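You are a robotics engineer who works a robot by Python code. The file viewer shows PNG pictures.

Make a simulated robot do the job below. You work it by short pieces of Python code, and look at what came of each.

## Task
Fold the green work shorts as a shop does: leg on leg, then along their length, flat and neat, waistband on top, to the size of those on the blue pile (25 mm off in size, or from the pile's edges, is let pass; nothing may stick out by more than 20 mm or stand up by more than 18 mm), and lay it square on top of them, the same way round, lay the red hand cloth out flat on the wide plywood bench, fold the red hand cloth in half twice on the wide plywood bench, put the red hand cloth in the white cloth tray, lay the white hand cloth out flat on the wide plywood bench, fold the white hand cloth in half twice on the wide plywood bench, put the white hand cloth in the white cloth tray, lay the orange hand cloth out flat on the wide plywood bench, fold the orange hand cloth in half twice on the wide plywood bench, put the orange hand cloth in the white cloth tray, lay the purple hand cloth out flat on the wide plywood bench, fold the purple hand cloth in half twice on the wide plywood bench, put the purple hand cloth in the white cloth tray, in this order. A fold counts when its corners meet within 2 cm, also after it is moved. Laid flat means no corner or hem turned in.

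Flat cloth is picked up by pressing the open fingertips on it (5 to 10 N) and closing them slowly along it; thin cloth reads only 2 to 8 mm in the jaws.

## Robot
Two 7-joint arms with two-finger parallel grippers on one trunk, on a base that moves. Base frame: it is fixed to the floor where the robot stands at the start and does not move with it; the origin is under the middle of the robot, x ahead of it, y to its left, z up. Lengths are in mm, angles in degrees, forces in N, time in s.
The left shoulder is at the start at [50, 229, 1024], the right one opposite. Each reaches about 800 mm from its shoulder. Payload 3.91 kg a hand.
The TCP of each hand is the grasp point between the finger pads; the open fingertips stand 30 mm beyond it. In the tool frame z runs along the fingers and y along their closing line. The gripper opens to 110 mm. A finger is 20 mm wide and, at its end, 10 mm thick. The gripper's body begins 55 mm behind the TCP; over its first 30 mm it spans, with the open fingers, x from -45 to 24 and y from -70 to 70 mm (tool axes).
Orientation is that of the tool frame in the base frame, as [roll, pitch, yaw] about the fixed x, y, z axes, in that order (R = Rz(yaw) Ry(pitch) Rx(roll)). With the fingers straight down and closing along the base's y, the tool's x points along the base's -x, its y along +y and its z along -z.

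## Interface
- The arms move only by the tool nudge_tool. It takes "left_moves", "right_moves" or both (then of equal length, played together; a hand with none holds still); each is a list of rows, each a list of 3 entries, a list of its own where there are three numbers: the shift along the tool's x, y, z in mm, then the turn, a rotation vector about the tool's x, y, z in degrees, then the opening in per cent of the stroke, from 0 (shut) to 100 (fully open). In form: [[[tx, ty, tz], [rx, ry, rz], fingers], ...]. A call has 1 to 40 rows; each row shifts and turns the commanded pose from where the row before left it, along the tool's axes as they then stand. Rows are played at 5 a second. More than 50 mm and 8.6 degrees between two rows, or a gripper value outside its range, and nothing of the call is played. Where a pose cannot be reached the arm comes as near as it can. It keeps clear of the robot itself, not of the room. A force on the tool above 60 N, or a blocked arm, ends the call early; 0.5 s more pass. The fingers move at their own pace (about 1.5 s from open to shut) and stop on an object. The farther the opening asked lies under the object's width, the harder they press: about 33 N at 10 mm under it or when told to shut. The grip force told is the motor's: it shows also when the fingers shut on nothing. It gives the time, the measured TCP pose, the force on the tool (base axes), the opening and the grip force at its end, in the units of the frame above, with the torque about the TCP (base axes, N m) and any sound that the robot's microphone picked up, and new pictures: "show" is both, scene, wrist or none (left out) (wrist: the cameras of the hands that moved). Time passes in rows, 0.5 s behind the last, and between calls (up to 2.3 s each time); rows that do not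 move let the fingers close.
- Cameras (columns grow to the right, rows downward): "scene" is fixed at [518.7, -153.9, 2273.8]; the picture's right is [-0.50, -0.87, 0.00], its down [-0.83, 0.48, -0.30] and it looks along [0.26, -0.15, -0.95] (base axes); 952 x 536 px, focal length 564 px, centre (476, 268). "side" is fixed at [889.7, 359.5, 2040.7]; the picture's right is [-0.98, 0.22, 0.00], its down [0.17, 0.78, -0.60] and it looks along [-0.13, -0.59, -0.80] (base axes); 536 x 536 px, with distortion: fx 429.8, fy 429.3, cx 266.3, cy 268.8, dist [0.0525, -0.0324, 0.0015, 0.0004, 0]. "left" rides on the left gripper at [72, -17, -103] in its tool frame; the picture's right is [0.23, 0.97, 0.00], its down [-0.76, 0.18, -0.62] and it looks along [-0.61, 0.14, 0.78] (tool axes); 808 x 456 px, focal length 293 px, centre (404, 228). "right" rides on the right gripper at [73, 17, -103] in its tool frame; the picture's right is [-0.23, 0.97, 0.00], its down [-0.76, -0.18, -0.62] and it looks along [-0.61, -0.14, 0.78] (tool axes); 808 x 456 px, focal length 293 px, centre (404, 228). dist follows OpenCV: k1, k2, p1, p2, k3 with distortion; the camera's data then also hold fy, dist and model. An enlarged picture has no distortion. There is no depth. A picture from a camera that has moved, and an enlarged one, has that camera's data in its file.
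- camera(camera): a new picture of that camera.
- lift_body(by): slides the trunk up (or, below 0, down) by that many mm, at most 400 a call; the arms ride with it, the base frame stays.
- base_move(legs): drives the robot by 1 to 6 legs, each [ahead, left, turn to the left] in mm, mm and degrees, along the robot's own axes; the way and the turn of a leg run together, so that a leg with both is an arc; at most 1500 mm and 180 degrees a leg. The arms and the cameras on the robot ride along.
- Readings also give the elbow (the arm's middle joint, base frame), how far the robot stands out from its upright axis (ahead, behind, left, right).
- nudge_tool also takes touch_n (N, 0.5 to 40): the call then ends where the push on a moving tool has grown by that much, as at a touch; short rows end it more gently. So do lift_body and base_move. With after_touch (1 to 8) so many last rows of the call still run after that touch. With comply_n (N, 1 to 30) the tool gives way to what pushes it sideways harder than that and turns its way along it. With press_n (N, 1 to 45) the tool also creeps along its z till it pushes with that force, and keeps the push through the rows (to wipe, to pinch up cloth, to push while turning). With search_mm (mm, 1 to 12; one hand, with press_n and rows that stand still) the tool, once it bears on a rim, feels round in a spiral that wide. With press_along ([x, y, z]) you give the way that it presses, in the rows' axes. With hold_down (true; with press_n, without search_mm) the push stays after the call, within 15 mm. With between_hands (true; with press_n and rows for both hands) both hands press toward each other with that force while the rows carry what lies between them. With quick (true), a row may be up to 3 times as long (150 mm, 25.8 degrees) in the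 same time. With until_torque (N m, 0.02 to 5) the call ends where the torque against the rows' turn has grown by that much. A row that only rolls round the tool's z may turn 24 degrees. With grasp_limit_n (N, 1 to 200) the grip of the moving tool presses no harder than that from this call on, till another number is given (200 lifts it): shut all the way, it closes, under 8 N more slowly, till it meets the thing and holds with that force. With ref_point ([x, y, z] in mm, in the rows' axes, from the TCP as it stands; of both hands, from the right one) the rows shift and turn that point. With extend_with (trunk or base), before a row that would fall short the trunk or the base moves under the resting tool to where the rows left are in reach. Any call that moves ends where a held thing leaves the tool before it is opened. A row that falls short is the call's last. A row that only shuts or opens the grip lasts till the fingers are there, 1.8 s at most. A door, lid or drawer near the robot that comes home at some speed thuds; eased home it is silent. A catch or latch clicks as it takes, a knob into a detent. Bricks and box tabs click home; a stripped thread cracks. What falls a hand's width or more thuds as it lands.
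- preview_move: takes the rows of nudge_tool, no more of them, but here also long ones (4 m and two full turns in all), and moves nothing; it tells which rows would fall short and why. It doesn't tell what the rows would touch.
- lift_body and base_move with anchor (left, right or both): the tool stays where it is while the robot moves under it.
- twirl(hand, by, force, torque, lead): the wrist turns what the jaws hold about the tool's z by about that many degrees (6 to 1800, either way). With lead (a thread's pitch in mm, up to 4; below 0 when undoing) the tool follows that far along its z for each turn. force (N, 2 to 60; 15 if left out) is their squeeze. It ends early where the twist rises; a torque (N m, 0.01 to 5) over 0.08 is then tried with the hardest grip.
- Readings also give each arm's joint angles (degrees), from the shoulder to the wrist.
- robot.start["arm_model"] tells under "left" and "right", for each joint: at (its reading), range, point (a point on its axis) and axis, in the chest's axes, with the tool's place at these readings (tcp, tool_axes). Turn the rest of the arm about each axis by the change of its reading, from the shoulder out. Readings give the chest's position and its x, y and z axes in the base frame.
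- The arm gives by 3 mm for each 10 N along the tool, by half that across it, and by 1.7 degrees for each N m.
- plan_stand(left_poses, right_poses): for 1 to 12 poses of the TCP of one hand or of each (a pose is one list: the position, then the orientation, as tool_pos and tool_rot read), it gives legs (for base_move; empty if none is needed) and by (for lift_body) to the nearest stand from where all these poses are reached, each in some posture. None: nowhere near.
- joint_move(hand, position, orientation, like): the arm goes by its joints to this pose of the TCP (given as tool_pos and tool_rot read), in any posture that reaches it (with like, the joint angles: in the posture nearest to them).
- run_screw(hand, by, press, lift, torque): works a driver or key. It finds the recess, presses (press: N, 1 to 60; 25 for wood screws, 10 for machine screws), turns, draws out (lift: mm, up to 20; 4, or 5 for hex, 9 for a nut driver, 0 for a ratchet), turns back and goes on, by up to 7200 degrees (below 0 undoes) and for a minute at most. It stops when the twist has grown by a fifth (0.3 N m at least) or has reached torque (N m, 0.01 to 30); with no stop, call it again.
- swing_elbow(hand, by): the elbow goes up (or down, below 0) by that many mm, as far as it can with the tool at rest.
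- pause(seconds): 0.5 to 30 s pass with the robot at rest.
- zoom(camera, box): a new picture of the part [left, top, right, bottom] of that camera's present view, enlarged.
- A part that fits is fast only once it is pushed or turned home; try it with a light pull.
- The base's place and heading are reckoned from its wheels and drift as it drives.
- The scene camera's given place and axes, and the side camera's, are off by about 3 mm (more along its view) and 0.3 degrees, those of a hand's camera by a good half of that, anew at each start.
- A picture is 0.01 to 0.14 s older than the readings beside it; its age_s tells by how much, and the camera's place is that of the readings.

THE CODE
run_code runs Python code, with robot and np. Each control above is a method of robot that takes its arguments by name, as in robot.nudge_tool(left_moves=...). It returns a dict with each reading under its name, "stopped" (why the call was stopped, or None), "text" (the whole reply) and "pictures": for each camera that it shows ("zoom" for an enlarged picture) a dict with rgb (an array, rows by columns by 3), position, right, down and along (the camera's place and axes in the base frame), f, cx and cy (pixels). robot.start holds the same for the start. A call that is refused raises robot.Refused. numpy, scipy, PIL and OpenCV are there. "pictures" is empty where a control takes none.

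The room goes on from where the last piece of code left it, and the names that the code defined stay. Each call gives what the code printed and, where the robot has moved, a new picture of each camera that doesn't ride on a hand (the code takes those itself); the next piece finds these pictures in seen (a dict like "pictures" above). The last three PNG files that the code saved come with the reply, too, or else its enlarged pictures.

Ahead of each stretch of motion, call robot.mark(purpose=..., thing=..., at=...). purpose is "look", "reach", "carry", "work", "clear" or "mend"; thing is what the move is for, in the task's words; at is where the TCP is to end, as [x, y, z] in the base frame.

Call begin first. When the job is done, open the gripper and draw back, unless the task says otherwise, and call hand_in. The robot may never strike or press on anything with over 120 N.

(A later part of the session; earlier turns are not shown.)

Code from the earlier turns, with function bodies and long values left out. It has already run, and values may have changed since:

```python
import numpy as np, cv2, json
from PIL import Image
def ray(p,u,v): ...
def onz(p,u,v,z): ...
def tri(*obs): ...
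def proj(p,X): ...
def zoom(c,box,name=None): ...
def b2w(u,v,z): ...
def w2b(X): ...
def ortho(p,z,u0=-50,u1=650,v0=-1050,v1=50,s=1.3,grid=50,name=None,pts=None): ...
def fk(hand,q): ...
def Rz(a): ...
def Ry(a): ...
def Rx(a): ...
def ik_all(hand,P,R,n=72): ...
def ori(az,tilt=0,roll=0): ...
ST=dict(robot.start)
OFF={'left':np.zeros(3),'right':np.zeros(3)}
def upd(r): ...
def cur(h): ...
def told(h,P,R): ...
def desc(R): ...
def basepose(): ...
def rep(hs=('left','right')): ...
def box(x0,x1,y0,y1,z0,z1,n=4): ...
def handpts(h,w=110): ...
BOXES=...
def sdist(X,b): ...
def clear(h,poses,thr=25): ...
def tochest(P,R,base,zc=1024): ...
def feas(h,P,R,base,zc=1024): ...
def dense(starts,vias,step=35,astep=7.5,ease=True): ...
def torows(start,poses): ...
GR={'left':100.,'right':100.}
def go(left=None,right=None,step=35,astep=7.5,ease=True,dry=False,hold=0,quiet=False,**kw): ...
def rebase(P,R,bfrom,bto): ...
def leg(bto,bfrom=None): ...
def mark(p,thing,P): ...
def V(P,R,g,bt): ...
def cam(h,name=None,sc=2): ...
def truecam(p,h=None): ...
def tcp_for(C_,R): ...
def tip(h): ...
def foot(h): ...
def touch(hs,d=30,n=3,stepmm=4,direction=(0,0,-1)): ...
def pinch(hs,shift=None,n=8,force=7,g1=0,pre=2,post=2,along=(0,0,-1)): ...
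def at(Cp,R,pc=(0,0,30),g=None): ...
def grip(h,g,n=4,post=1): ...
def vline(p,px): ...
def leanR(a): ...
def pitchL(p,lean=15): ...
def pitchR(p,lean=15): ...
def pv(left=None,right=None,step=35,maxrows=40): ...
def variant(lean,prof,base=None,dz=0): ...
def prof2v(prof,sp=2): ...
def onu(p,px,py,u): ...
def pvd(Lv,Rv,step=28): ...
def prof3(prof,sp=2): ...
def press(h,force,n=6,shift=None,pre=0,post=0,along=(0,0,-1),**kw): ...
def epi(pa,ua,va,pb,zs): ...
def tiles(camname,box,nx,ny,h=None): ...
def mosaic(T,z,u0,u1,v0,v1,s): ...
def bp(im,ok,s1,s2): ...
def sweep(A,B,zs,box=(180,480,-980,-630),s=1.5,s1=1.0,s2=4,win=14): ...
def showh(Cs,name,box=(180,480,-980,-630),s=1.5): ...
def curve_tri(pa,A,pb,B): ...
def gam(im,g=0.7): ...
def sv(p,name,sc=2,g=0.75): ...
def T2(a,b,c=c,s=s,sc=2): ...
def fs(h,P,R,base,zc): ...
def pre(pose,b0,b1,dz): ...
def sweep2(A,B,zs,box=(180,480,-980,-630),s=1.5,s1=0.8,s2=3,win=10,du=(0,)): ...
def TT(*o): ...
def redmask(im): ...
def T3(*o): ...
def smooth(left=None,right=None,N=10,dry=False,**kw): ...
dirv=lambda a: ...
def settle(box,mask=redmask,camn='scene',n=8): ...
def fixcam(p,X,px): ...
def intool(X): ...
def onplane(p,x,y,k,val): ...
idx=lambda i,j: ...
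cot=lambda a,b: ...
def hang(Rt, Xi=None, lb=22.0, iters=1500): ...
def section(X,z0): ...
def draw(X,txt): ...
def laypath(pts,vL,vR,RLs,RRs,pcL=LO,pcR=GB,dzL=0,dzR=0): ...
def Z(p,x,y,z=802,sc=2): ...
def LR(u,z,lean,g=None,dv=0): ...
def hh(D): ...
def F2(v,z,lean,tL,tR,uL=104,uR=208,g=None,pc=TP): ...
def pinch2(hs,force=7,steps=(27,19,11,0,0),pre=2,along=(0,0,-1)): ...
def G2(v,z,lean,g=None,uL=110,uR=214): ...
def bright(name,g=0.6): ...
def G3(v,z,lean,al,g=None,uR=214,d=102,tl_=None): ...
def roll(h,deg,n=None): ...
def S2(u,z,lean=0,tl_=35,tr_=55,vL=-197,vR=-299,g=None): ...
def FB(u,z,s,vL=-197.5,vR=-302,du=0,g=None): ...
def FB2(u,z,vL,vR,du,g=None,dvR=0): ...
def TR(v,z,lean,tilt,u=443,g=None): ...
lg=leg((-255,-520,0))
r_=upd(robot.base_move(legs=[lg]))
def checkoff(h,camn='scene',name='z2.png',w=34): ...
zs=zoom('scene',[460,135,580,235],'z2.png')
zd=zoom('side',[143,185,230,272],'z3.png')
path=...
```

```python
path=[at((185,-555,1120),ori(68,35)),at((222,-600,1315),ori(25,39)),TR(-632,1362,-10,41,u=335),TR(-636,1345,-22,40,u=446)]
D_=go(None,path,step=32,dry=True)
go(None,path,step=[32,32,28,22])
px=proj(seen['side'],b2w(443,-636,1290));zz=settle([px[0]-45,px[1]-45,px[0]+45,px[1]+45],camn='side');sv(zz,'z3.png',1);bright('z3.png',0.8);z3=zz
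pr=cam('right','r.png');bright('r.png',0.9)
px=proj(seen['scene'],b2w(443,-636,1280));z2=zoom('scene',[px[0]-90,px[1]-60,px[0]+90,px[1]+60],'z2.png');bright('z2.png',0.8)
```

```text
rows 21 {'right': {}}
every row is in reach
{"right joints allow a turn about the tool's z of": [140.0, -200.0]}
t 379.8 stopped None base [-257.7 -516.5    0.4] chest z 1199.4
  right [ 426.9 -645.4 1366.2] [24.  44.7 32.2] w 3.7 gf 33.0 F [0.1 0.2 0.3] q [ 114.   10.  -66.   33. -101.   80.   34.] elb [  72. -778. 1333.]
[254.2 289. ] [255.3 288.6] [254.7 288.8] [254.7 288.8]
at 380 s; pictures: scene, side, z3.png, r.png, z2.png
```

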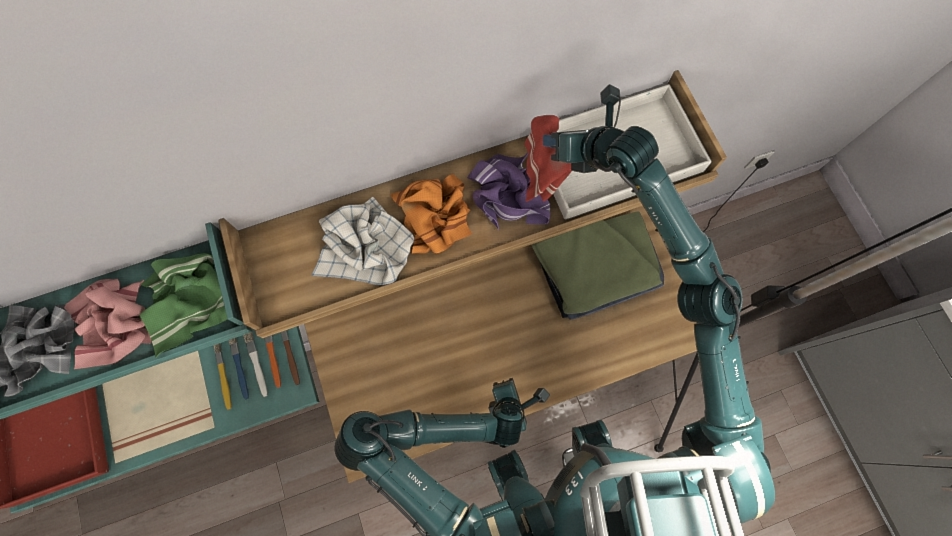

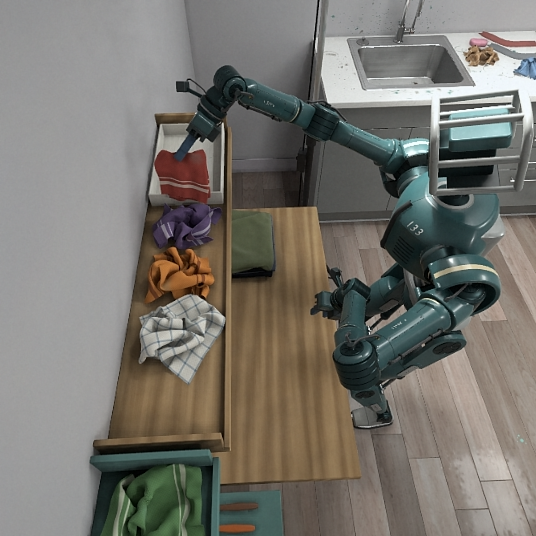

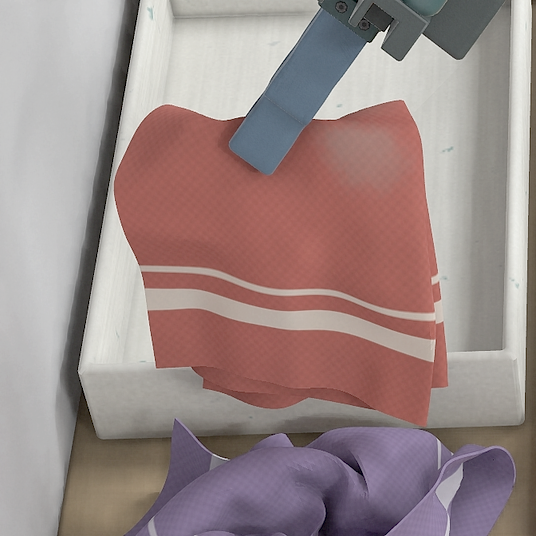

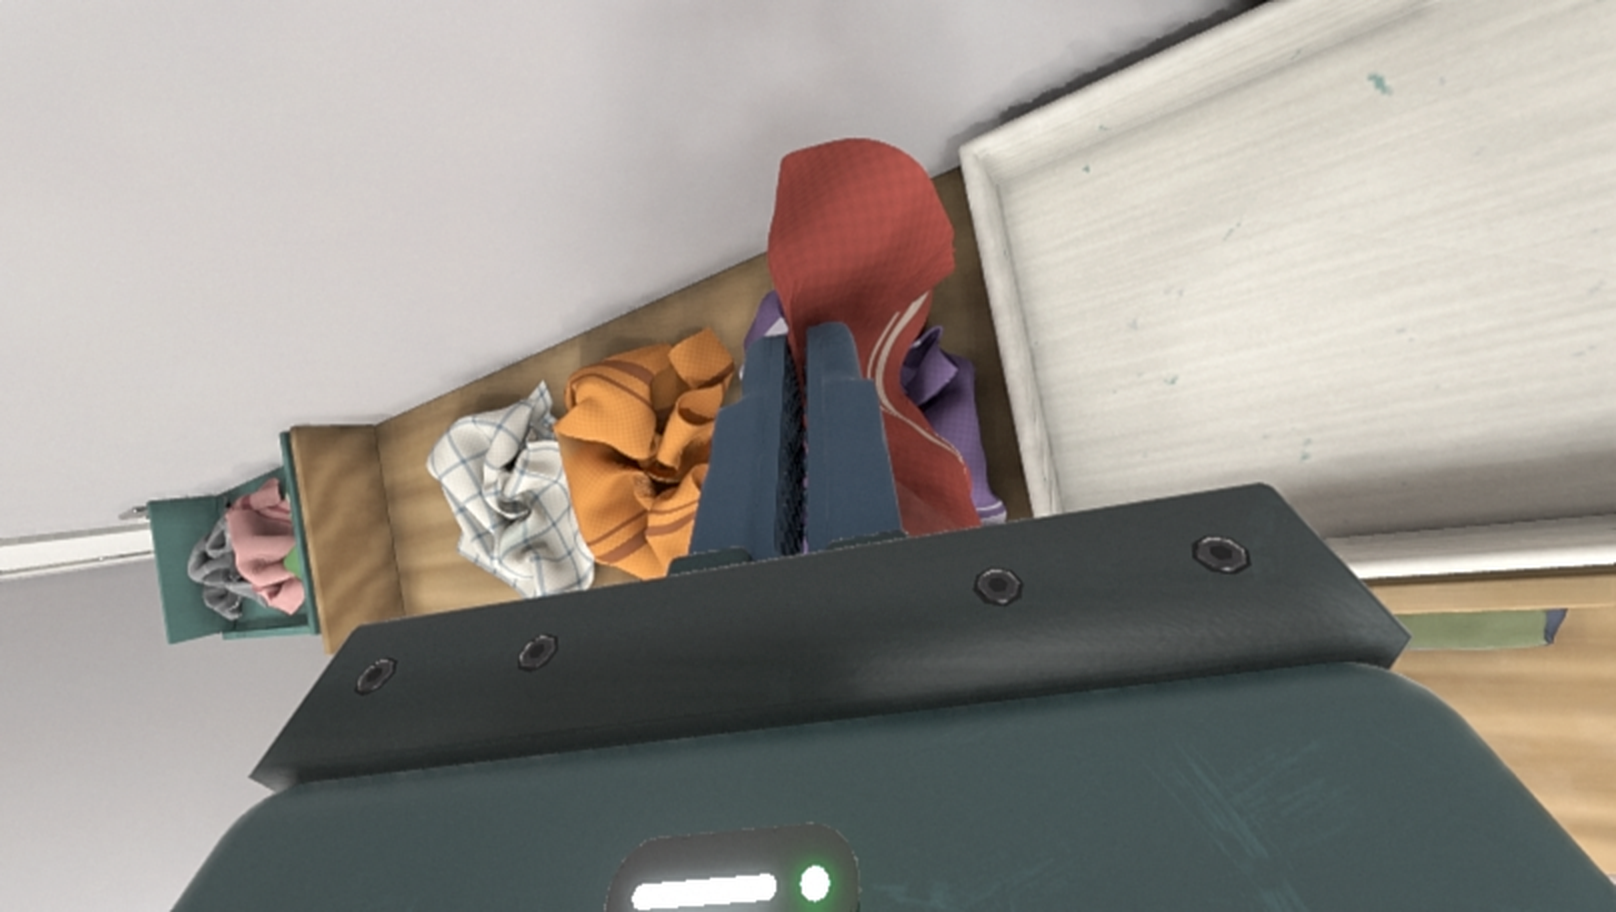

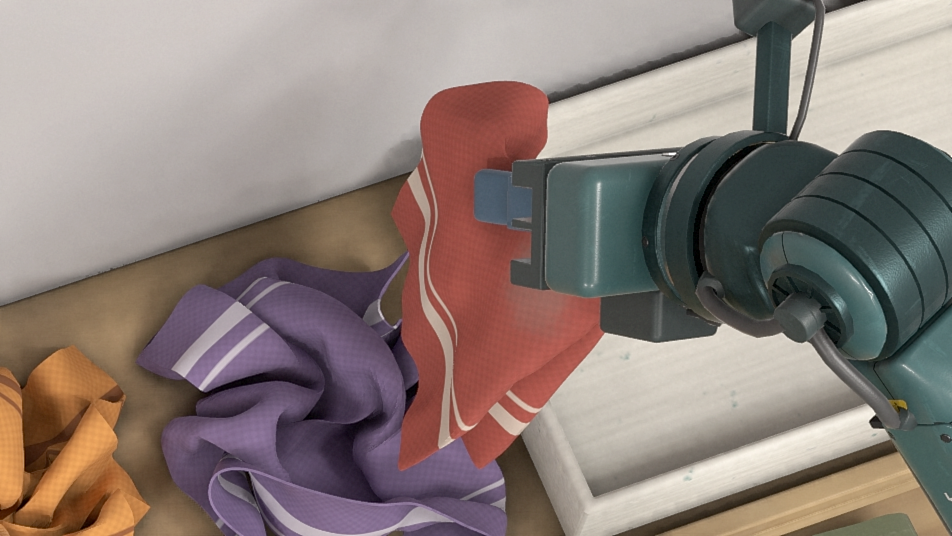

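```python
px=proj(seen['side'],b2w(470,-625,1245));z3=zoom('side',[px[0]-22,px[1]-24,px[0]+22,px[1]+20],'z3.png');bright('z3.png',0.7)
z1=zoom('right',[340,50,540,280],'z1.png');bright('z1.png',0.8)
z2b=zoom('scene',[510,105,590,205],'z2.png');bright('z2.png',0.8)
print('C',T3((zz,156,368,1),(z2,391,213,1)),'M',T3((zz,427,428,1),(z2,402,471,1)),"M'",T3((zz,447,386,1),(z2,480,468,1)))
```

```text
C (array([ 497.7, -620.3, 1247.6]), [0.4, 0.4]) M (array([ 376.2, -577.7, 1246.9]), [0.1, 0.1]) M' (array([ 369.3, -613.3, 1237.8]), [0.1, 0.1])
at 380 s; pictures: z3.png, z1.png, z2.png
```

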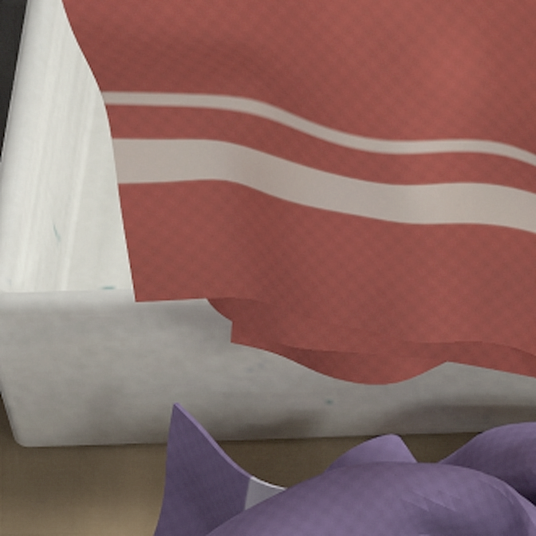

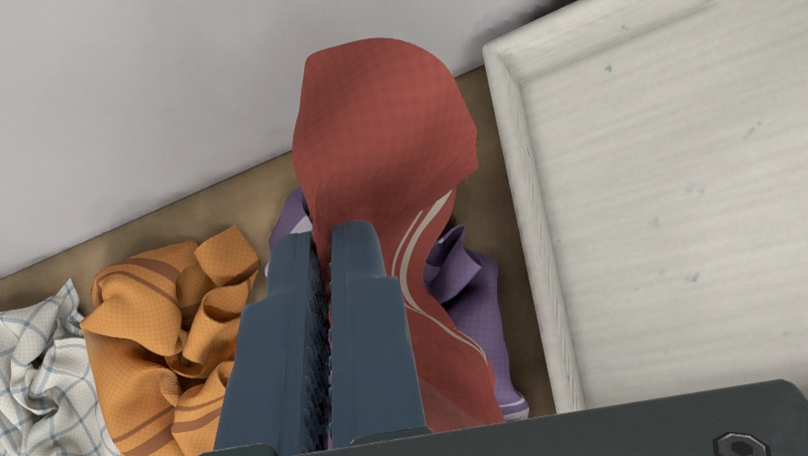

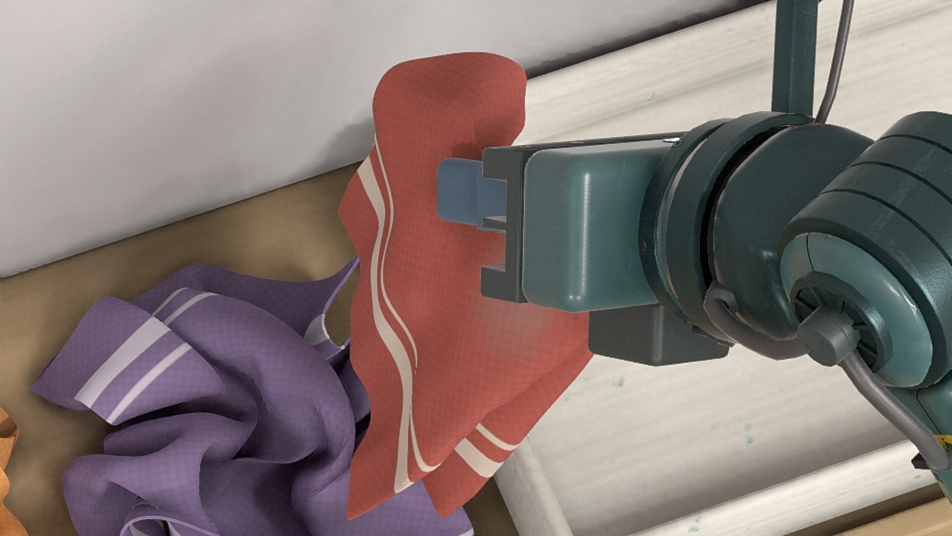

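```python
b_=basepose()
for v in(-520,-600,-680):
    for az,t_ in[(38,75),(50,70),(38,60)]:
        for rl in(90,-90):
            a=at((2,v,803),ori(az,t_,rl));print(v,az,t_,rl,feas('right',a[0],a[1],b_,1200))
```

```text
-520 38 75 90 d=355 margin 62 sw 20 q [  2.  41. -84. 116. -77. -45.   6.] elbow [-195. -935.  954.] n=30
-520 38 75 -90 d=355 margin 61 sw 20 q [  2.  41. -84. 116. 103.  45.   6.] elbow [-195. -935.  954.] n=30
-520 50 70 90 d=337 margin 66 sw 40 q [  1.  46. -76. 121. -63. -27.  -8.] elbow [-197. -956.  972.] n=31
-520 50 70 -90 d=337 margin 48 sw 50 q [ 13.  47. -90. 121. 115.  35.   0.] elbow [-154. -960.  982.] n=31
-520 38 60 90 d=312 margin 63 sw 20 q [ -1.  40. -77. 126. -44. -48. -26.] elbow [-204. -930.  951.] n=32
-520 38 60 -90 d=312 margin 38 sw 0 q [-21.  33. -55. 126. -37. -36. 133.] elbow [-290. -901.  944.] n=32
-600 38 75 90 d=342 margin 59 sw 70 q [  5.  56. -88. 119. -87. -46.  22.] elbow [-187. -990. 1010.] n=37
-600 38 75 -90 d=342 margin 59 sw 70 q [  5.  56. -88. 119.  93.  46.  22.] elbow [-187. -990. 1010.] n=37
-600 50 70 90 d=330 margin 61 sw 90 q [ -5.  60. -69. 122. -88. -22.  22.] elbow [ -211. -1005.  1030.] n=26
-600 50 70 -90 d=330 margin 61 sw 90 q [ -5.  60. -69. 122.  92.  22.  22.] elbow [ -211. -1005.  1030.] n=26
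-600 38 60 90 d=294 margin 66 sw 60 q [  3.  57. -80. 130. -52. -42.  -9.] elbow [-192. -996. 1017.] n=32
-600 38 60 -90 d=294 margin 37 sw 70 q [ 19.  58. -99. 130. 127.  49.  -1.] elbow [-147. -996. 1026.] n=32
-680 38 75 90 d=348 margin 55 sw 140 q [ -11.   67.  -69.  118. -105.  -41.   43.] elbow [ -223. -1024.  1064.] n=35
-680 38 75 -90 d=348 margin 55 sw 140 q [-11.  67. -69. 118.  75.  41.  43.] elbow [ -223. -1024.  1064.] n=35
-680 50 70 90 d=343 margin 55 sw 140 q [  14.   74.  -91.  119. -108.  -33.   51.] elbow [ -179. -1037.  1098.] n=29
-680 50 70 -90 d=343 margin 55 sw 140 q [ 14.  74. -91. 119.  72.  33.  51.] elbow [ -179. -1037.  1098.] n=29
-680 38 60 90 d=297 margin 61 sw 130 q [  7.  73. -85. 129. -68. -37.  16.] elbow [ -189. -1036.  1092.] n=29
-680 38 60 -90 d=297 margin 52 sw 130 q [  7.  73. -85. 129. 112.  37.  16.] elbow [ -189. -1036.  1092.] n=29
at 380 s; pictures: none, as the robot has not moved
```

```python
import inspect
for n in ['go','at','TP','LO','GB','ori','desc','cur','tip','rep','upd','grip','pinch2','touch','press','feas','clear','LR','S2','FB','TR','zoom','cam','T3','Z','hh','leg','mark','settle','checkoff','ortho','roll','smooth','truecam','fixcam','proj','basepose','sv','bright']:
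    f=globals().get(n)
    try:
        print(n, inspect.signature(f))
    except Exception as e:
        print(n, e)
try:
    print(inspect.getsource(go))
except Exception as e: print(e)
print(BOXES); print(OFF); print(GR)
print(tip('left'),tip('right'))
```

```text
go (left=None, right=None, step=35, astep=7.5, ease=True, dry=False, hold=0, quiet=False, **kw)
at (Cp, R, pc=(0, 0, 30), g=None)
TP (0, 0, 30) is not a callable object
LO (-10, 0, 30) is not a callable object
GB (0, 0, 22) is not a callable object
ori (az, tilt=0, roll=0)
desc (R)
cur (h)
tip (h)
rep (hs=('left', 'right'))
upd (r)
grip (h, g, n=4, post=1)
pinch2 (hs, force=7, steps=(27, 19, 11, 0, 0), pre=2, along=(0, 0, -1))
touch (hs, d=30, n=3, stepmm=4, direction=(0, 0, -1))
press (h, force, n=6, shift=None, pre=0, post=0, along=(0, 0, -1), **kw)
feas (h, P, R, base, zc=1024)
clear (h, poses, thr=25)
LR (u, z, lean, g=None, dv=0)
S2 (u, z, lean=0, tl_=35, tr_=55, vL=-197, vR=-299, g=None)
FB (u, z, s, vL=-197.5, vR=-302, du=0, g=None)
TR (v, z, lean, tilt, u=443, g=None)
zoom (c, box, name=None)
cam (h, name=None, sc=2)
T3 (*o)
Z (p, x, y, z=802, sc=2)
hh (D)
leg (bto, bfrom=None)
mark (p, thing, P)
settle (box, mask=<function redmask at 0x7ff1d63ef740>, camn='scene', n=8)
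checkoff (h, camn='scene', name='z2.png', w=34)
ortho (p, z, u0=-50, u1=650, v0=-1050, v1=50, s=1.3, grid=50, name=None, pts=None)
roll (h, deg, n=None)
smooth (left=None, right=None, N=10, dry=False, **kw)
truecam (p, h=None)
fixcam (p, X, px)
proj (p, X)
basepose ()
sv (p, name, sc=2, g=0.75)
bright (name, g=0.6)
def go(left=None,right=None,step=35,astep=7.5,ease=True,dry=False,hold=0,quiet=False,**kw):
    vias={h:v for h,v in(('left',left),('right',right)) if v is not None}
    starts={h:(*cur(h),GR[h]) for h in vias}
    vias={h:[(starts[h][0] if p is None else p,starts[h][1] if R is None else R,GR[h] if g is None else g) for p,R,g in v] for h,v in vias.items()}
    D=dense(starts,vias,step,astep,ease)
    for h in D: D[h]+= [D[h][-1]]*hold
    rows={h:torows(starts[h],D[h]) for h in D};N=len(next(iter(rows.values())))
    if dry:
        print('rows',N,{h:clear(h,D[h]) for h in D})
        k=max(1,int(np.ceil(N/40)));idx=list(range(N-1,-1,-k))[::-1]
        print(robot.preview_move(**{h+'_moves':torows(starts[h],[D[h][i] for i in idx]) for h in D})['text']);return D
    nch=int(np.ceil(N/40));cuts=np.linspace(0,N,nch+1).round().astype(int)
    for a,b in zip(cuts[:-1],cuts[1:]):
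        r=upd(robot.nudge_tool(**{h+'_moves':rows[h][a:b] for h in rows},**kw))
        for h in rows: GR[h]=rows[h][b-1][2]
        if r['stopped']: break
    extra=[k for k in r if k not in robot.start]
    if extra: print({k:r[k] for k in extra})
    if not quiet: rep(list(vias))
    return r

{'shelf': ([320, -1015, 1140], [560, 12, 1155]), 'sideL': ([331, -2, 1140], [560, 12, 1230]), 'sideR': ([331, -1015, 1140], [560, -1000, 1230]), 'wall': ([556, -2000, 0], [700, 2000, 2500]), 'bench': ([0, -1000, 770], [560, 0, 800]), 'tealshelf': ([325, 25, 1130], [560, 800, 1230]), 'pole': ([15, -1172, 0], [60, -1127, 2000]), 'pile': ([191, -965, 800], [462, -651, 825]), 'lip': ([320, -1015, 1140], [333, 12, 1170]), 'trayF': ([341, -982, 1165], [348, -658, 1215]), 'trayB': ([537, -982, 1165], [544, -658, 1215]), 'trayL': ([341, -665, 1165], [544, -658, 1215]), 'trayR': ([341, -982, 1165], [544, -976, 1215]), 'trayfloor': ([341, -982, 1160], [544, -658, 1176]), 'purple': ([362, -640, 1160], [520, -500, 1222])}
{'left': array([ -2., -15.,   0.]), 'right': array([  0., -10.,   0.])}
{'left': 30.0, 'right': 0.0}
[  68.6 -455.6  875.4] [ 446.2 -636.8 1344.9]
at 380 s; pictures: none, as the robot has not moved
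```

```python
ps=robot.camera(camera='scene')['pictures']['scene']; sv(ps,'a.png',sc=2)
pd=robot.camera(camera='side')['pictures']['side']; sv(pd,'b.png',sc=2)
pr=cam('right','c.png')
```

```text
at 380 s; pictures: a.png, b.png, c.png
```

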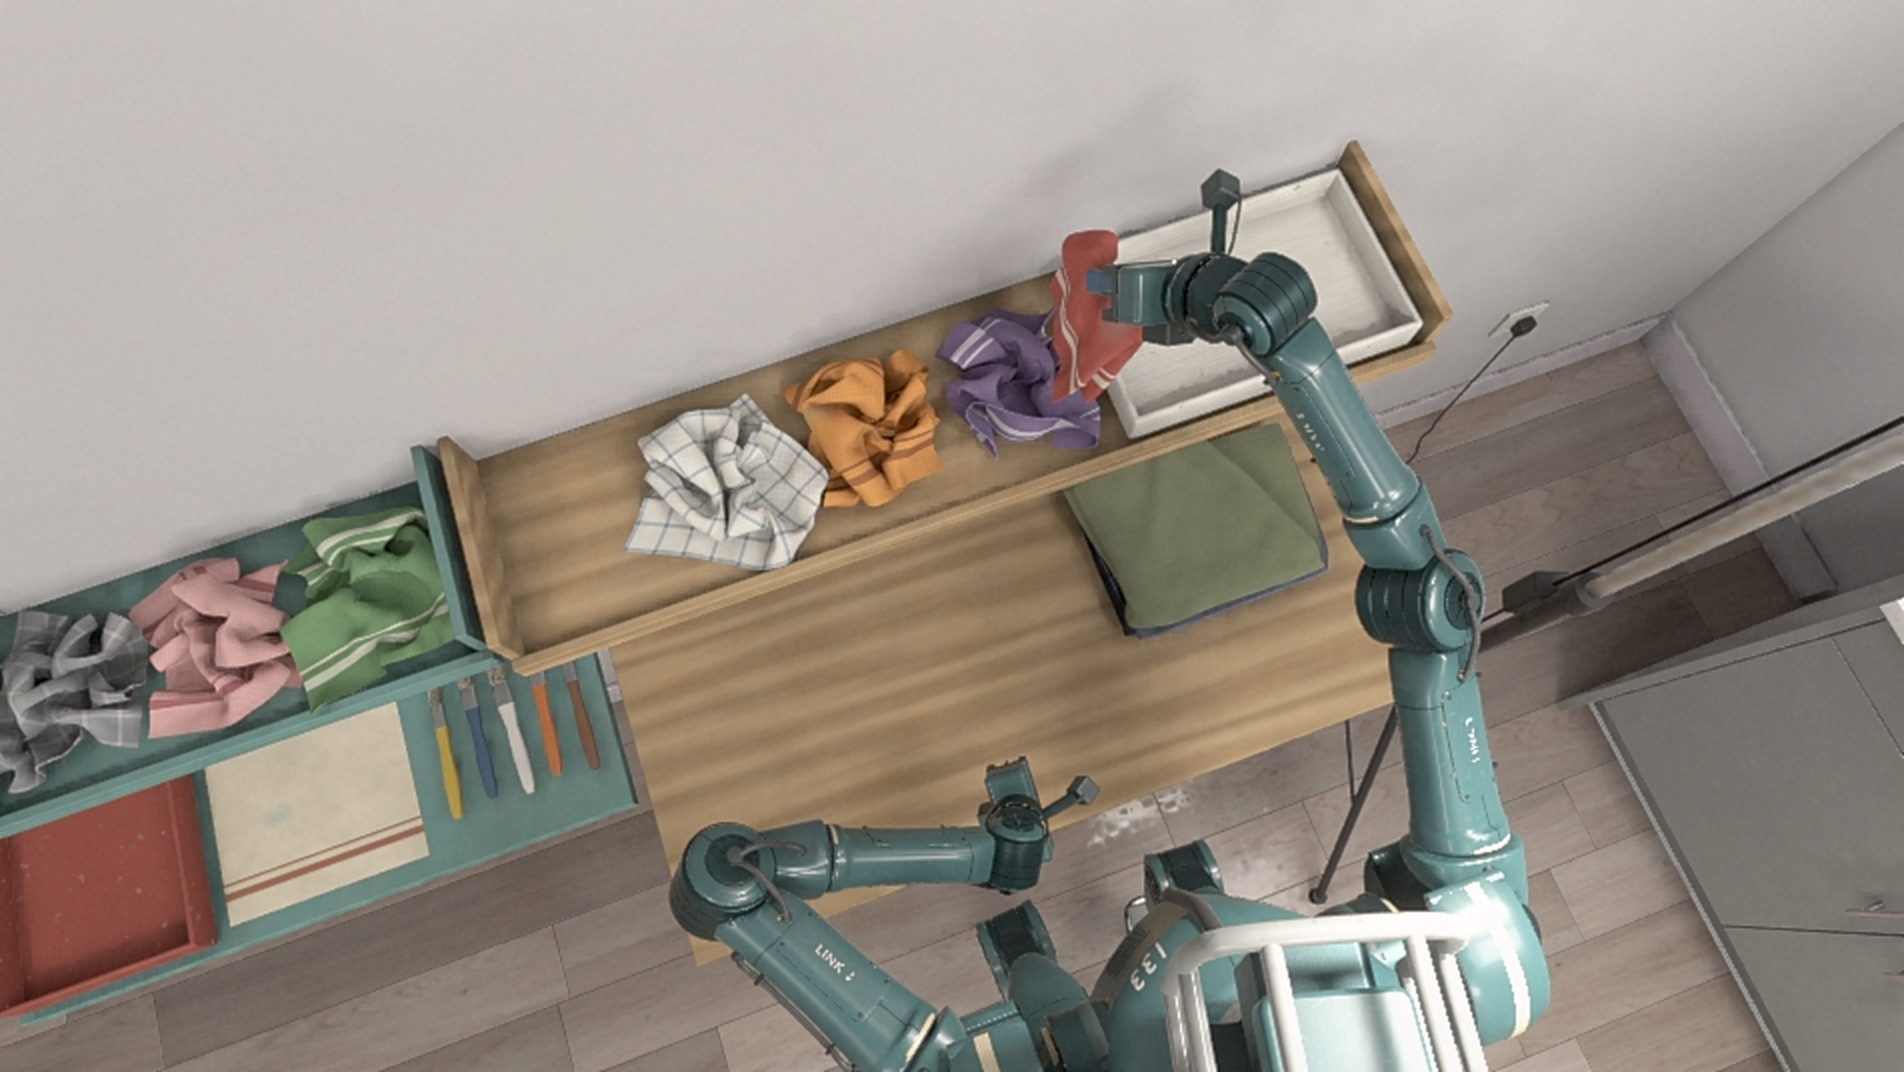

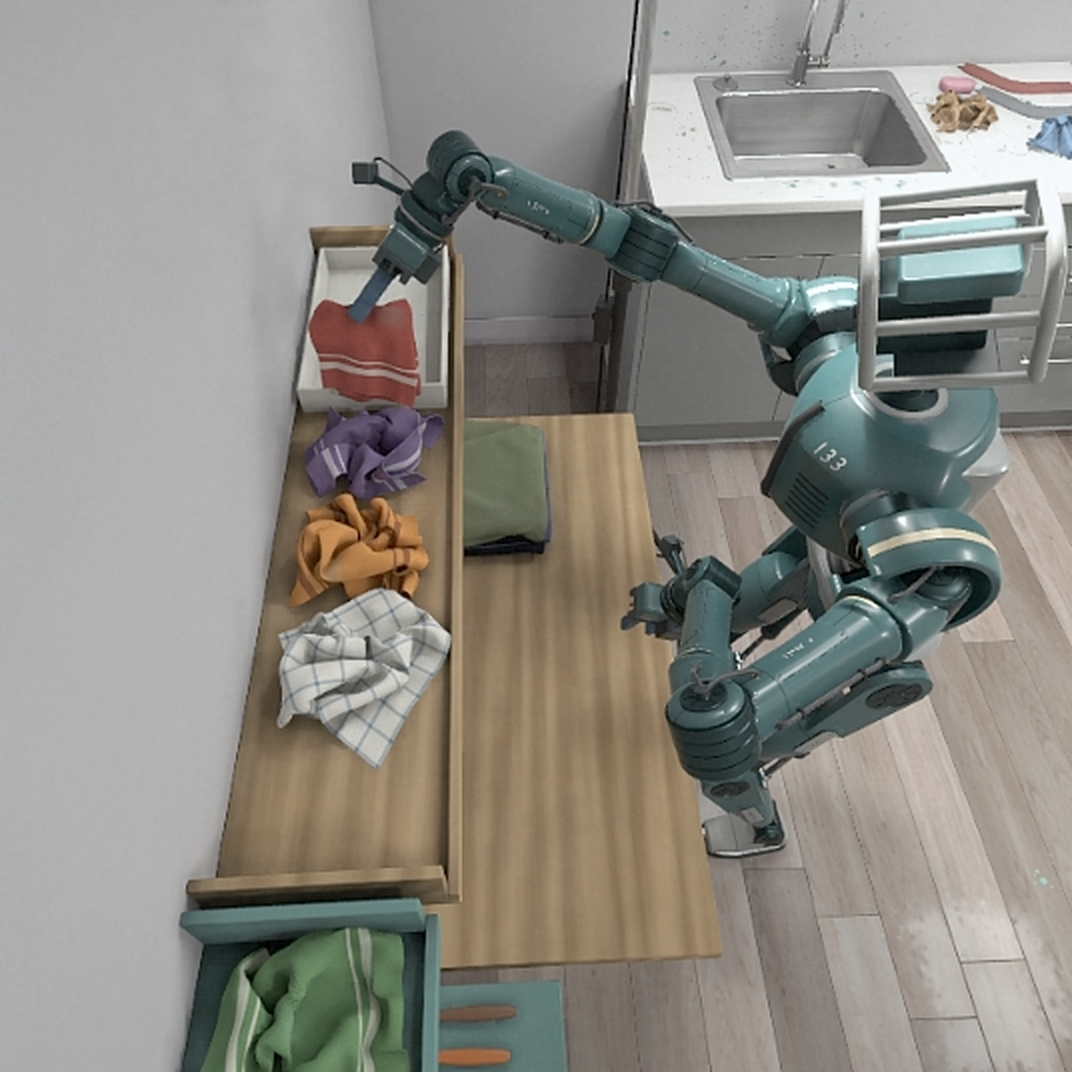

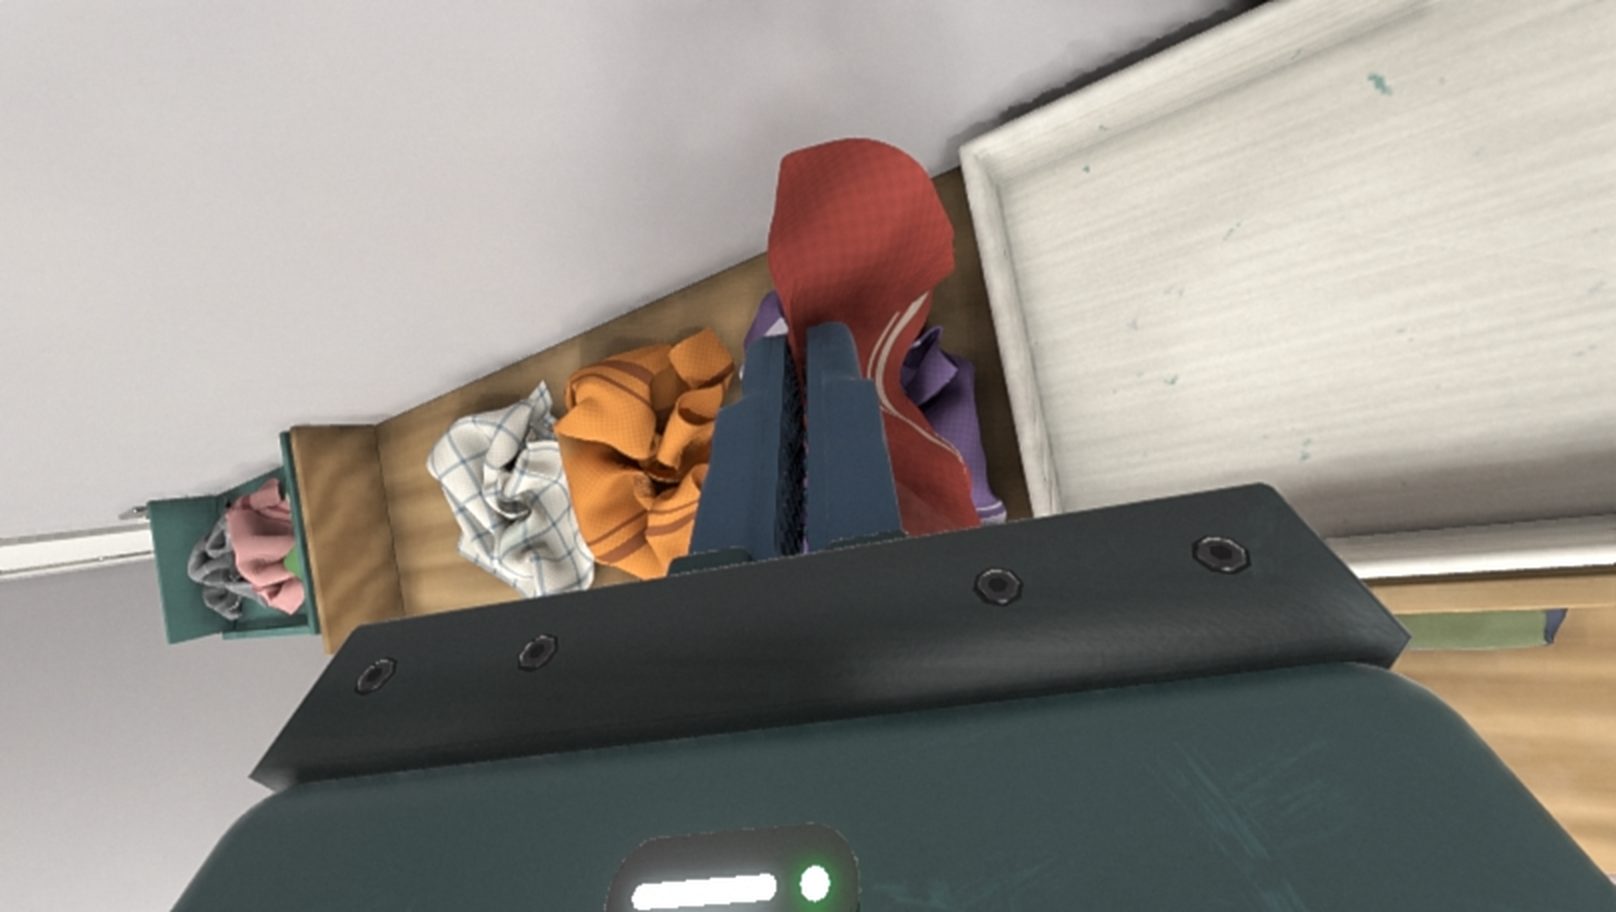

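```python
z1=zoom('side',[145,135,225,215],'a.png')
z2=zoom('scene',[490,105,660,210],'b.png')
print(ST.keys())
```

```text
dict_keys(['stopped', 'text', 'time', 'left_tool_pos', 'left_tool_rot', 'left_contact_force', 'left_torque', 'left_gripper_width', 'left_grasp_force', 'left_joint angles', 'left_elbow', 'right_tool_pos', 'right_tool_rot', 'right_contact_force', 'right_torque', 'right_gripper_width', 'right_grasp_force', 'right_joint angles', 'right_elbow', 'trunk travel left (down, up)', 'robot x, y, heading', 'stands out', 'chest position', 'chest axes', 'pictures', 'arm_model', "left joints allow a turn about the tool's z of", "right joints allow a turn about the tool's z of", 'stopped in row 7 (left hand)', 'left_mean force', 'right_mean force', 'stopped in row 6 (right hand)', 'stopped in row 11 (left hand)', 'left_still pressing with'])
at 380 s; pictures: a.png, b.png
```

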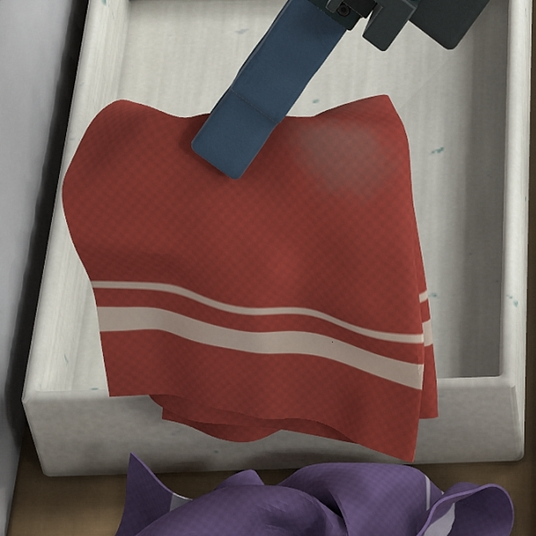

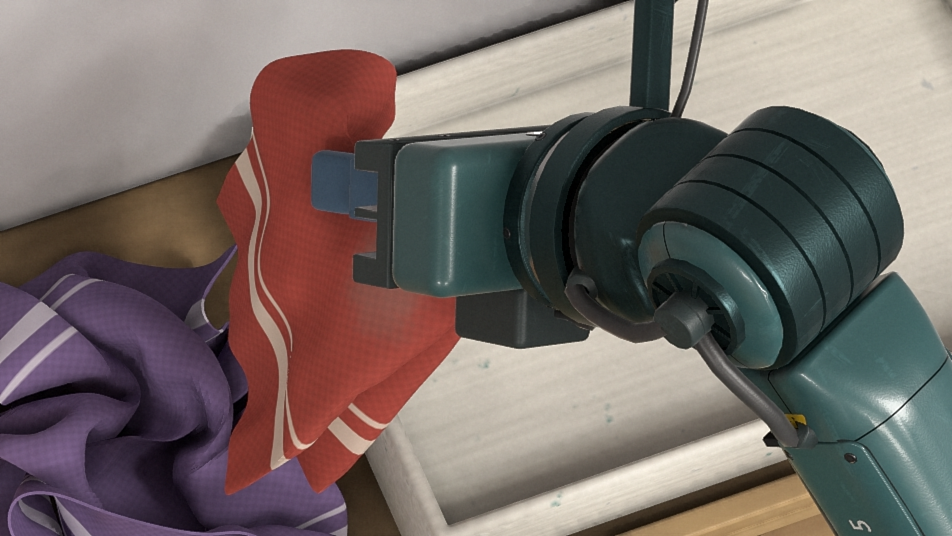

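```python
b=basepose();print(b,ST['chest position'],ST['trunk travel left (down, up)'],ST['right_joint angles'],ST['left_joint angles'])
for zc in(1200,1280):
  for v in(-520,-590):
    for (u,z,t,ln) in[(-25,925,20,0),(-25,880,20,10),(80,808,33,0),(80,808,33,20)]:
        P_,R_,_=at((u,v,z),Ry(ln)@ori(93,t));print(zc,v,u,z,t,ln,feas('right',P_,R_,b,zc))
for zc in(1200,1280):
  for v in(-490,-560):
    for az in(25,40,55):
      for rl in(90,-90):
        P_,R_,_=at((2,v,803),ori(az,68,rl));print(zc,v,az,rl,feas('right',P_,R_,b,zc))
```

```text
[-257.7 -516.5    0.4] [249.0, -300.6, 1199.4] [-420.0, 83.0] [114.1, 9.5, -66.3, 32.7, -101.1, 80.2, 33.5] [93.0, 35.3, -125.4, 138.0, -142.9, 61.3, 26.9]
1200 -520 -25 925 20 0 d=247 margin 45 sw 90 q [  83.   30. -101.  140. -112.   66.   20.] elbow [  71. -880. 1162.] n=24
1200 -520 -25 880 20 10 d=291 margin 47 sw 80 q [  68.   33.  -95.  131. -108.   68.    7.] elbow [  45. -894. 1095.] n=22
1200 -520 80 808 33 0 d=373 margin 51 sw 80 q [  56.   39.  -91.  112. -112.   48.  -21.] elbow [   5. -922. 1057.] n=30
1200 -520 80 808 33 20 d=431 margin 57 sw 80 q [ 57.  34. -88.  98. -84.  58. -35.] elbow [  20. -901. 1054.] n=28
1200 -590 -25 925 20 0 NO d=212
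1200 -590 -25 880 20 10 d=262 margin 44 sw 80 q [  61.   49.  -89.  137. -106.   70.   -5.] elbow [ -13. -964. 1093.] n=17
1200 -590 80 808 33 0 d=360 margin 57 sw 80 q [  46.   51.  -80.  115. -107.   51.  -35.] elbow [ -48. -971. 1056.] n=30
1200 -590 80 808 33 20 d=419 margin 53 sw 90 q [ 61.  45. -94. 101. -75.  56. -44.] elbow [  -0. -948. 1086.] n=26
1280 -520 -25 925 20 0 d=280 margin 36 sw 80 q [  65.   31. -103.  133. -128.   67.   14.] elbow [  43. -888. 1160.] n=27
1280 -520 -25 880 20 10 d=331 margin 44 sw 80 q [  60.   32. -102.  122. -117.   60.    2.] elbow [  30. -890. 1140.] n=26
1280 -520 80 808 33 0 d=423 margin 49 sw 80 q [  49.   35.  -94.  100. -114.   40.  -28.] elbow [  -6. -904. 1103.] n=32
1280 -520 80 808 33 20 d=477 margin 52 sw 80 q [ 50.  29. -90.  85. -83.  53. -45.] elbow [  10. -877. 1100.] n=33
1280 -590 -25 925 20 0 d=250 margin 36 sw 90 q [  71.   47. -110.  139. -127.   59.    6.] elbow [   6. -957. 1199.] n=23
1280 -590 -25 880 20 10 d=306 margin 47 sw 80 q [  52.   47.  -94.  127. -117.   63.  -11.] elbow [ -28. -957. 1140.] n=23
1280 -590 80 808 33 0 d=411 margin 55 sw 80 q [  40.   45.  -82.  103. -109.   44.  -43.] elbow [ -55. -951. 1103.] n=33
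1280 -590 80 808 33 20 d=466 margin 56 sw 80 q [ 44.  39. -82.  88. -84.  59. -53.] elbow [ -26. -922. 1099.] n=30
1200 -490 25 90 d=357 margin 50 sw 0 q [ -4.  28. -81. 116. -66. -59. -11.] elbow [-224. -872.  917.] n=30
1200 -490 25 -90 d=357 margin 49 sw 0 q [ -4.  28. -81. 116. 114.  59. -11.] elbow [-224. -872.  917.] n=30
1200 -490 40 90 d=342 margin 59 sw 20 q [  4.  37. -84. 119. -58. -46. -12.] elbow [-183. -915.  941.] n=27
1200 -490 40 -90 d=342 margin 42 sw 20 q [  4.  37. -84. 119. 122.  46. -12.] elbow [-183. -915.  941.] n=27
1200 -490 55 90 d=339 margin 65 sw 40 q [  6.  43. -79. 120. -47. -26. -22.] elbow [-175. -942.  962.] n=29
1200 -490 55 -90 d=339 margin 51 sw 20 q [-14.  36. -55. 120. -16. -16. 115.] elbow [-257. -915.  945.] n=29
1200 -560 25 90 d=330 margin 55 sw 10 q [ -1.  42. -84. 122. -67. -59.  -2.] elbow [-206. -938.  956.] n=30
1200 -560 25 -90 d=330 margin 53 sw 0 q [-12.  40. -72. 122. 111.  51.  -6.] elbow [-250. -931.  955.] n=30
1200 -560 40 90 d=323 margin 64 sw 40 q [  3.  50. -82. 124. -66. -41.  -1.] elbow [-192. -971.  988.] n=30
1200 -560 40 -90 d=323 margin 49 sw 40 q [  3.  50. -82. 124. 114.  41.  -1.] elbow [-192. -971.  988.] n=30
1200 -560 55 90 d=328 margin 67 sw 70 q [  1.  55. -73. 123. -65. -18.  -1.] elbow [-194. -990. 1009.] n=31
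1200 -560 55 -90 d=328 margin 53 sw 80 q [ 17.  57. -91. 123. 111.  26.   8.] elbow [-151. -993. 1021.] n=31
1280 -490 25 90 d=429 margin 47 sw 10 q [  4.  25. -91.  98. -70. -61.   8.] elbow [-184. -858.  991.] n=26
1280 -490 25 -90 d=429 margin 47 sw 10 q [  4.  25. -91.  98. 110.  61.   8.] elbow [-184. -858.  991.] n=26
1280 -490 40 90 d=416 margin 55 sw 20 q [  4.  32. -85. 102. -73. -41.   6.] elbow [-185. -894. 1008.] n=29
1280 -490 40 -90 d=416 margin 55 sw 20 q [  4.  32. -85. 102. 107.  41.   6.] elbow [-185. -894. 1008.] n=29
1280 -490 55 90 d=414 margin 60 sw 40 q [  6.  37. -80. 102. -77. -21.   9.] elbow [-176. -917. 1023.] n=30
1280 -490 55 -90 d=414 margin 60 sw 40 q [  6.  37. -80. 102. 103.  21.   9.] elbow [-176. -917. 1023.] n=30
1280 -560 25 90 d=407 margin 59 sw 10 q [ -0.  37. -85. 104. -75. -55.  13.] elbow [-205. -914. 1020.] n=34
1280 -560 25 -90 d=407 margin 59 sw 10 q [ -0.  37. -85. 104. 105.  55.  13.] elbow [-205. -914. 1020.] n=34
1280 -560 40 90 d=401 margin 63 sw 40 q [  2.  44. -83. 105. -81. -38.  17.] elbow [-192. -945. 1042.] n=36
1280 -560 40 -90 d=401 margin 63 sw 40 q [  2.  44. -83. 105.  99.  38.  17.] elbow [-192. -945. 1042.] n=36
1280 -560 55 90 d=405 margin 63 sw 70 q [   2.   48.  -76.  104. -101.  -19.   34.] elbow [-192. -961. 1057.] n=34
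1280 -560 55 -90 d=405 margin 68 sw 70 q [  2.  48. -76. 104.  79.  19.  34.] elbow [-192. -961. 1057.] n=34
at 380 s; pictures: none, as the robot has not moved
```

```python
def pv(h,poses):
    st=cur(h);rows=torows(st,[(p,R,GR[h] if g is None else g) for p,R,g in poses])
    t=robot.preview_move(**{h+'_moves':rows})['text'];print(t)
for v,az in[(-560,0),(-640,0),(-700,0),(-640,15),(-560,20)]:
    print('==',v,az)
    pv('right',[at((230,-630,1345),ori(20,35)),at((60,v,1050),ori(80,25)),at((-20,v-20,885),ori(93,25)),at((80,v-20,810),ori(93,33)),at((40,v-20,880),ori(70,45,30)),at((-45,v-10,830),ori(az+10,65,80),g=40),at((-35,v,803),ori(az,70,90),g=40),at((2,v,803),ori(az,70,90),g=40)])
for zc in(1200,1280):
  for v in(-742,-898):
    for (u,z,t) in[(490,1340,60),(490,1285,55),(398,1188,38)]:
        P_,R_,_=at((u,v,z),ori(0,t,90));print(zc,v,u,z,t,feas('right',P_,R_,b,zc))
```

```text
== -560 0
right hand would fall short: row 6, 7, 8 (row 6: the arm would meet the robot's body; short by 73.0 mm and 59.0 degrees; no clear posture reaches the last pose from here; it does with the base 0.0 mm ahead and 200.0 to the left; with extend_with the robot looks for a place from which the rows are in reach)
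== -640 0
right hand would fall short: row 3, 6, 7, 8 (row 3: joint 4 at its end (1 is at the shoulder); short by 92.0 mm and 6.0 degrees; no clear posture reaches the last pose from here; it does with the base 0.0 mm ahead and 100.0 to the left; with extend_with the robot looks for a place from which the rows are in reach)
== -700 0
right hand would fall short: row 6, 7, 8 (row 6: the arm would meet the robot's body; short by 18.0 mm and 15.0 degrees; no clear posture reaches the last pose from here; it does with the base 71.0 mm ahead and 71.0 to the left; it does with the tool turned by [5.0, 10.0, 10.0] degrees about the base axes; with extend_with the robot looks for a place from which the rows are in reach)
== -640 15
right hand would fall short: row 3, 6, 7, 8 (row 3: joint 4 at its end (1 is at the shoulder); short by 92.0 mm and 6.0 degrees; no clear posture reaches the last pose from here; it does with the base 0.0 mm ahead and 100.0 to the left; it does with the tool turned by [5.0, 22.0, 20.0] degrees about the base axes; with extend_with the robot looks for a place from which the rows are in reach)
== -560 20
right hand would fall short: row 6, 7, 8 (row 6: the arm would meet the robot's body; short by 53.0 mm and 37.0 degrees; no clear posture reaches the last pose from here; it does with the base -100.0 mm ahead and 0.0 to the left and the trunk moved by -150.0; with extend_with the robot looks for a place from which the rows are in reach)
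1200 -742 490 1340 60 d=564 margin 49 sw 90 q [116.  26. -90.  53.  73. -61. -58.] elbow [  52. -861. 1327.] n=45
1200 -742 490 1285 55 d=557 margin 50 sw 90 q [112.  28. -90.  56.  73. -62. -57.] elbow [  58. -869. 1308.] n=41
1200 -742 398 1188 38 d=495 margin 44 sw 100 q [ 117.   38. -103.   79.   85.  -69.  -47.] elbow [  25. -920. 1312.] n=37
1200 -898 490 1340 60 d=584 margin 54 sw 80 q [115.  36. -87.  42.  84. -57. -83.] elbow [  32. -909. 1313.] n=62
1200 -898 490 1285 55 d=578 margin 55 sw 80 q [111.  38. -86.  45.  82. -59. -81.] elbow [  35. -919. 1291.] n=62
1200 -898 398 1188 38 d=518 margin 46 sw 90 q [115.  52. -99.  71.  88. -69. -70.] elbow [ -17. -977. 1283.] n=65
1280 -742 490 1340 60 d=533 margin 55 sw 90 q [109.  32. -90.  66.  64. -57. -48.] elbow [  53. -893. 1367.] n=35
1280 -742 490 1285 55 d=532 margin 55 sw 90 q [104.  33. -90.  66.  64. -57. -48.] elbow [  58. -894. 1347.] n=35
1280 -742 398 1188 38 d=475 margin 44 sw 90 q [100.  42. -90.  85.  70. -70. -43.] elbow [  36. -935. 1322.] n=35
1280 -898 490 1340 60 d=554 margin 62 sw 80 q [106.  44. -84.  57.  75. -52. -73.] elbow [  22. -946. 1345.] n=62
1280 -898 490 1285 55 d=553 margin 61 sw 80 q [100.  45. -82.  58.  74. -53. -74.] elbow [  26. -947. 1325.] n=60
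1280 -898 398 1188 38 d=499 margin 51 sw 90 q [103.  56. -95.  78.  81. -62. -65.] elbow [ -21. -991. 1322.] n=61
at 380 s; pictures: scene, side
```

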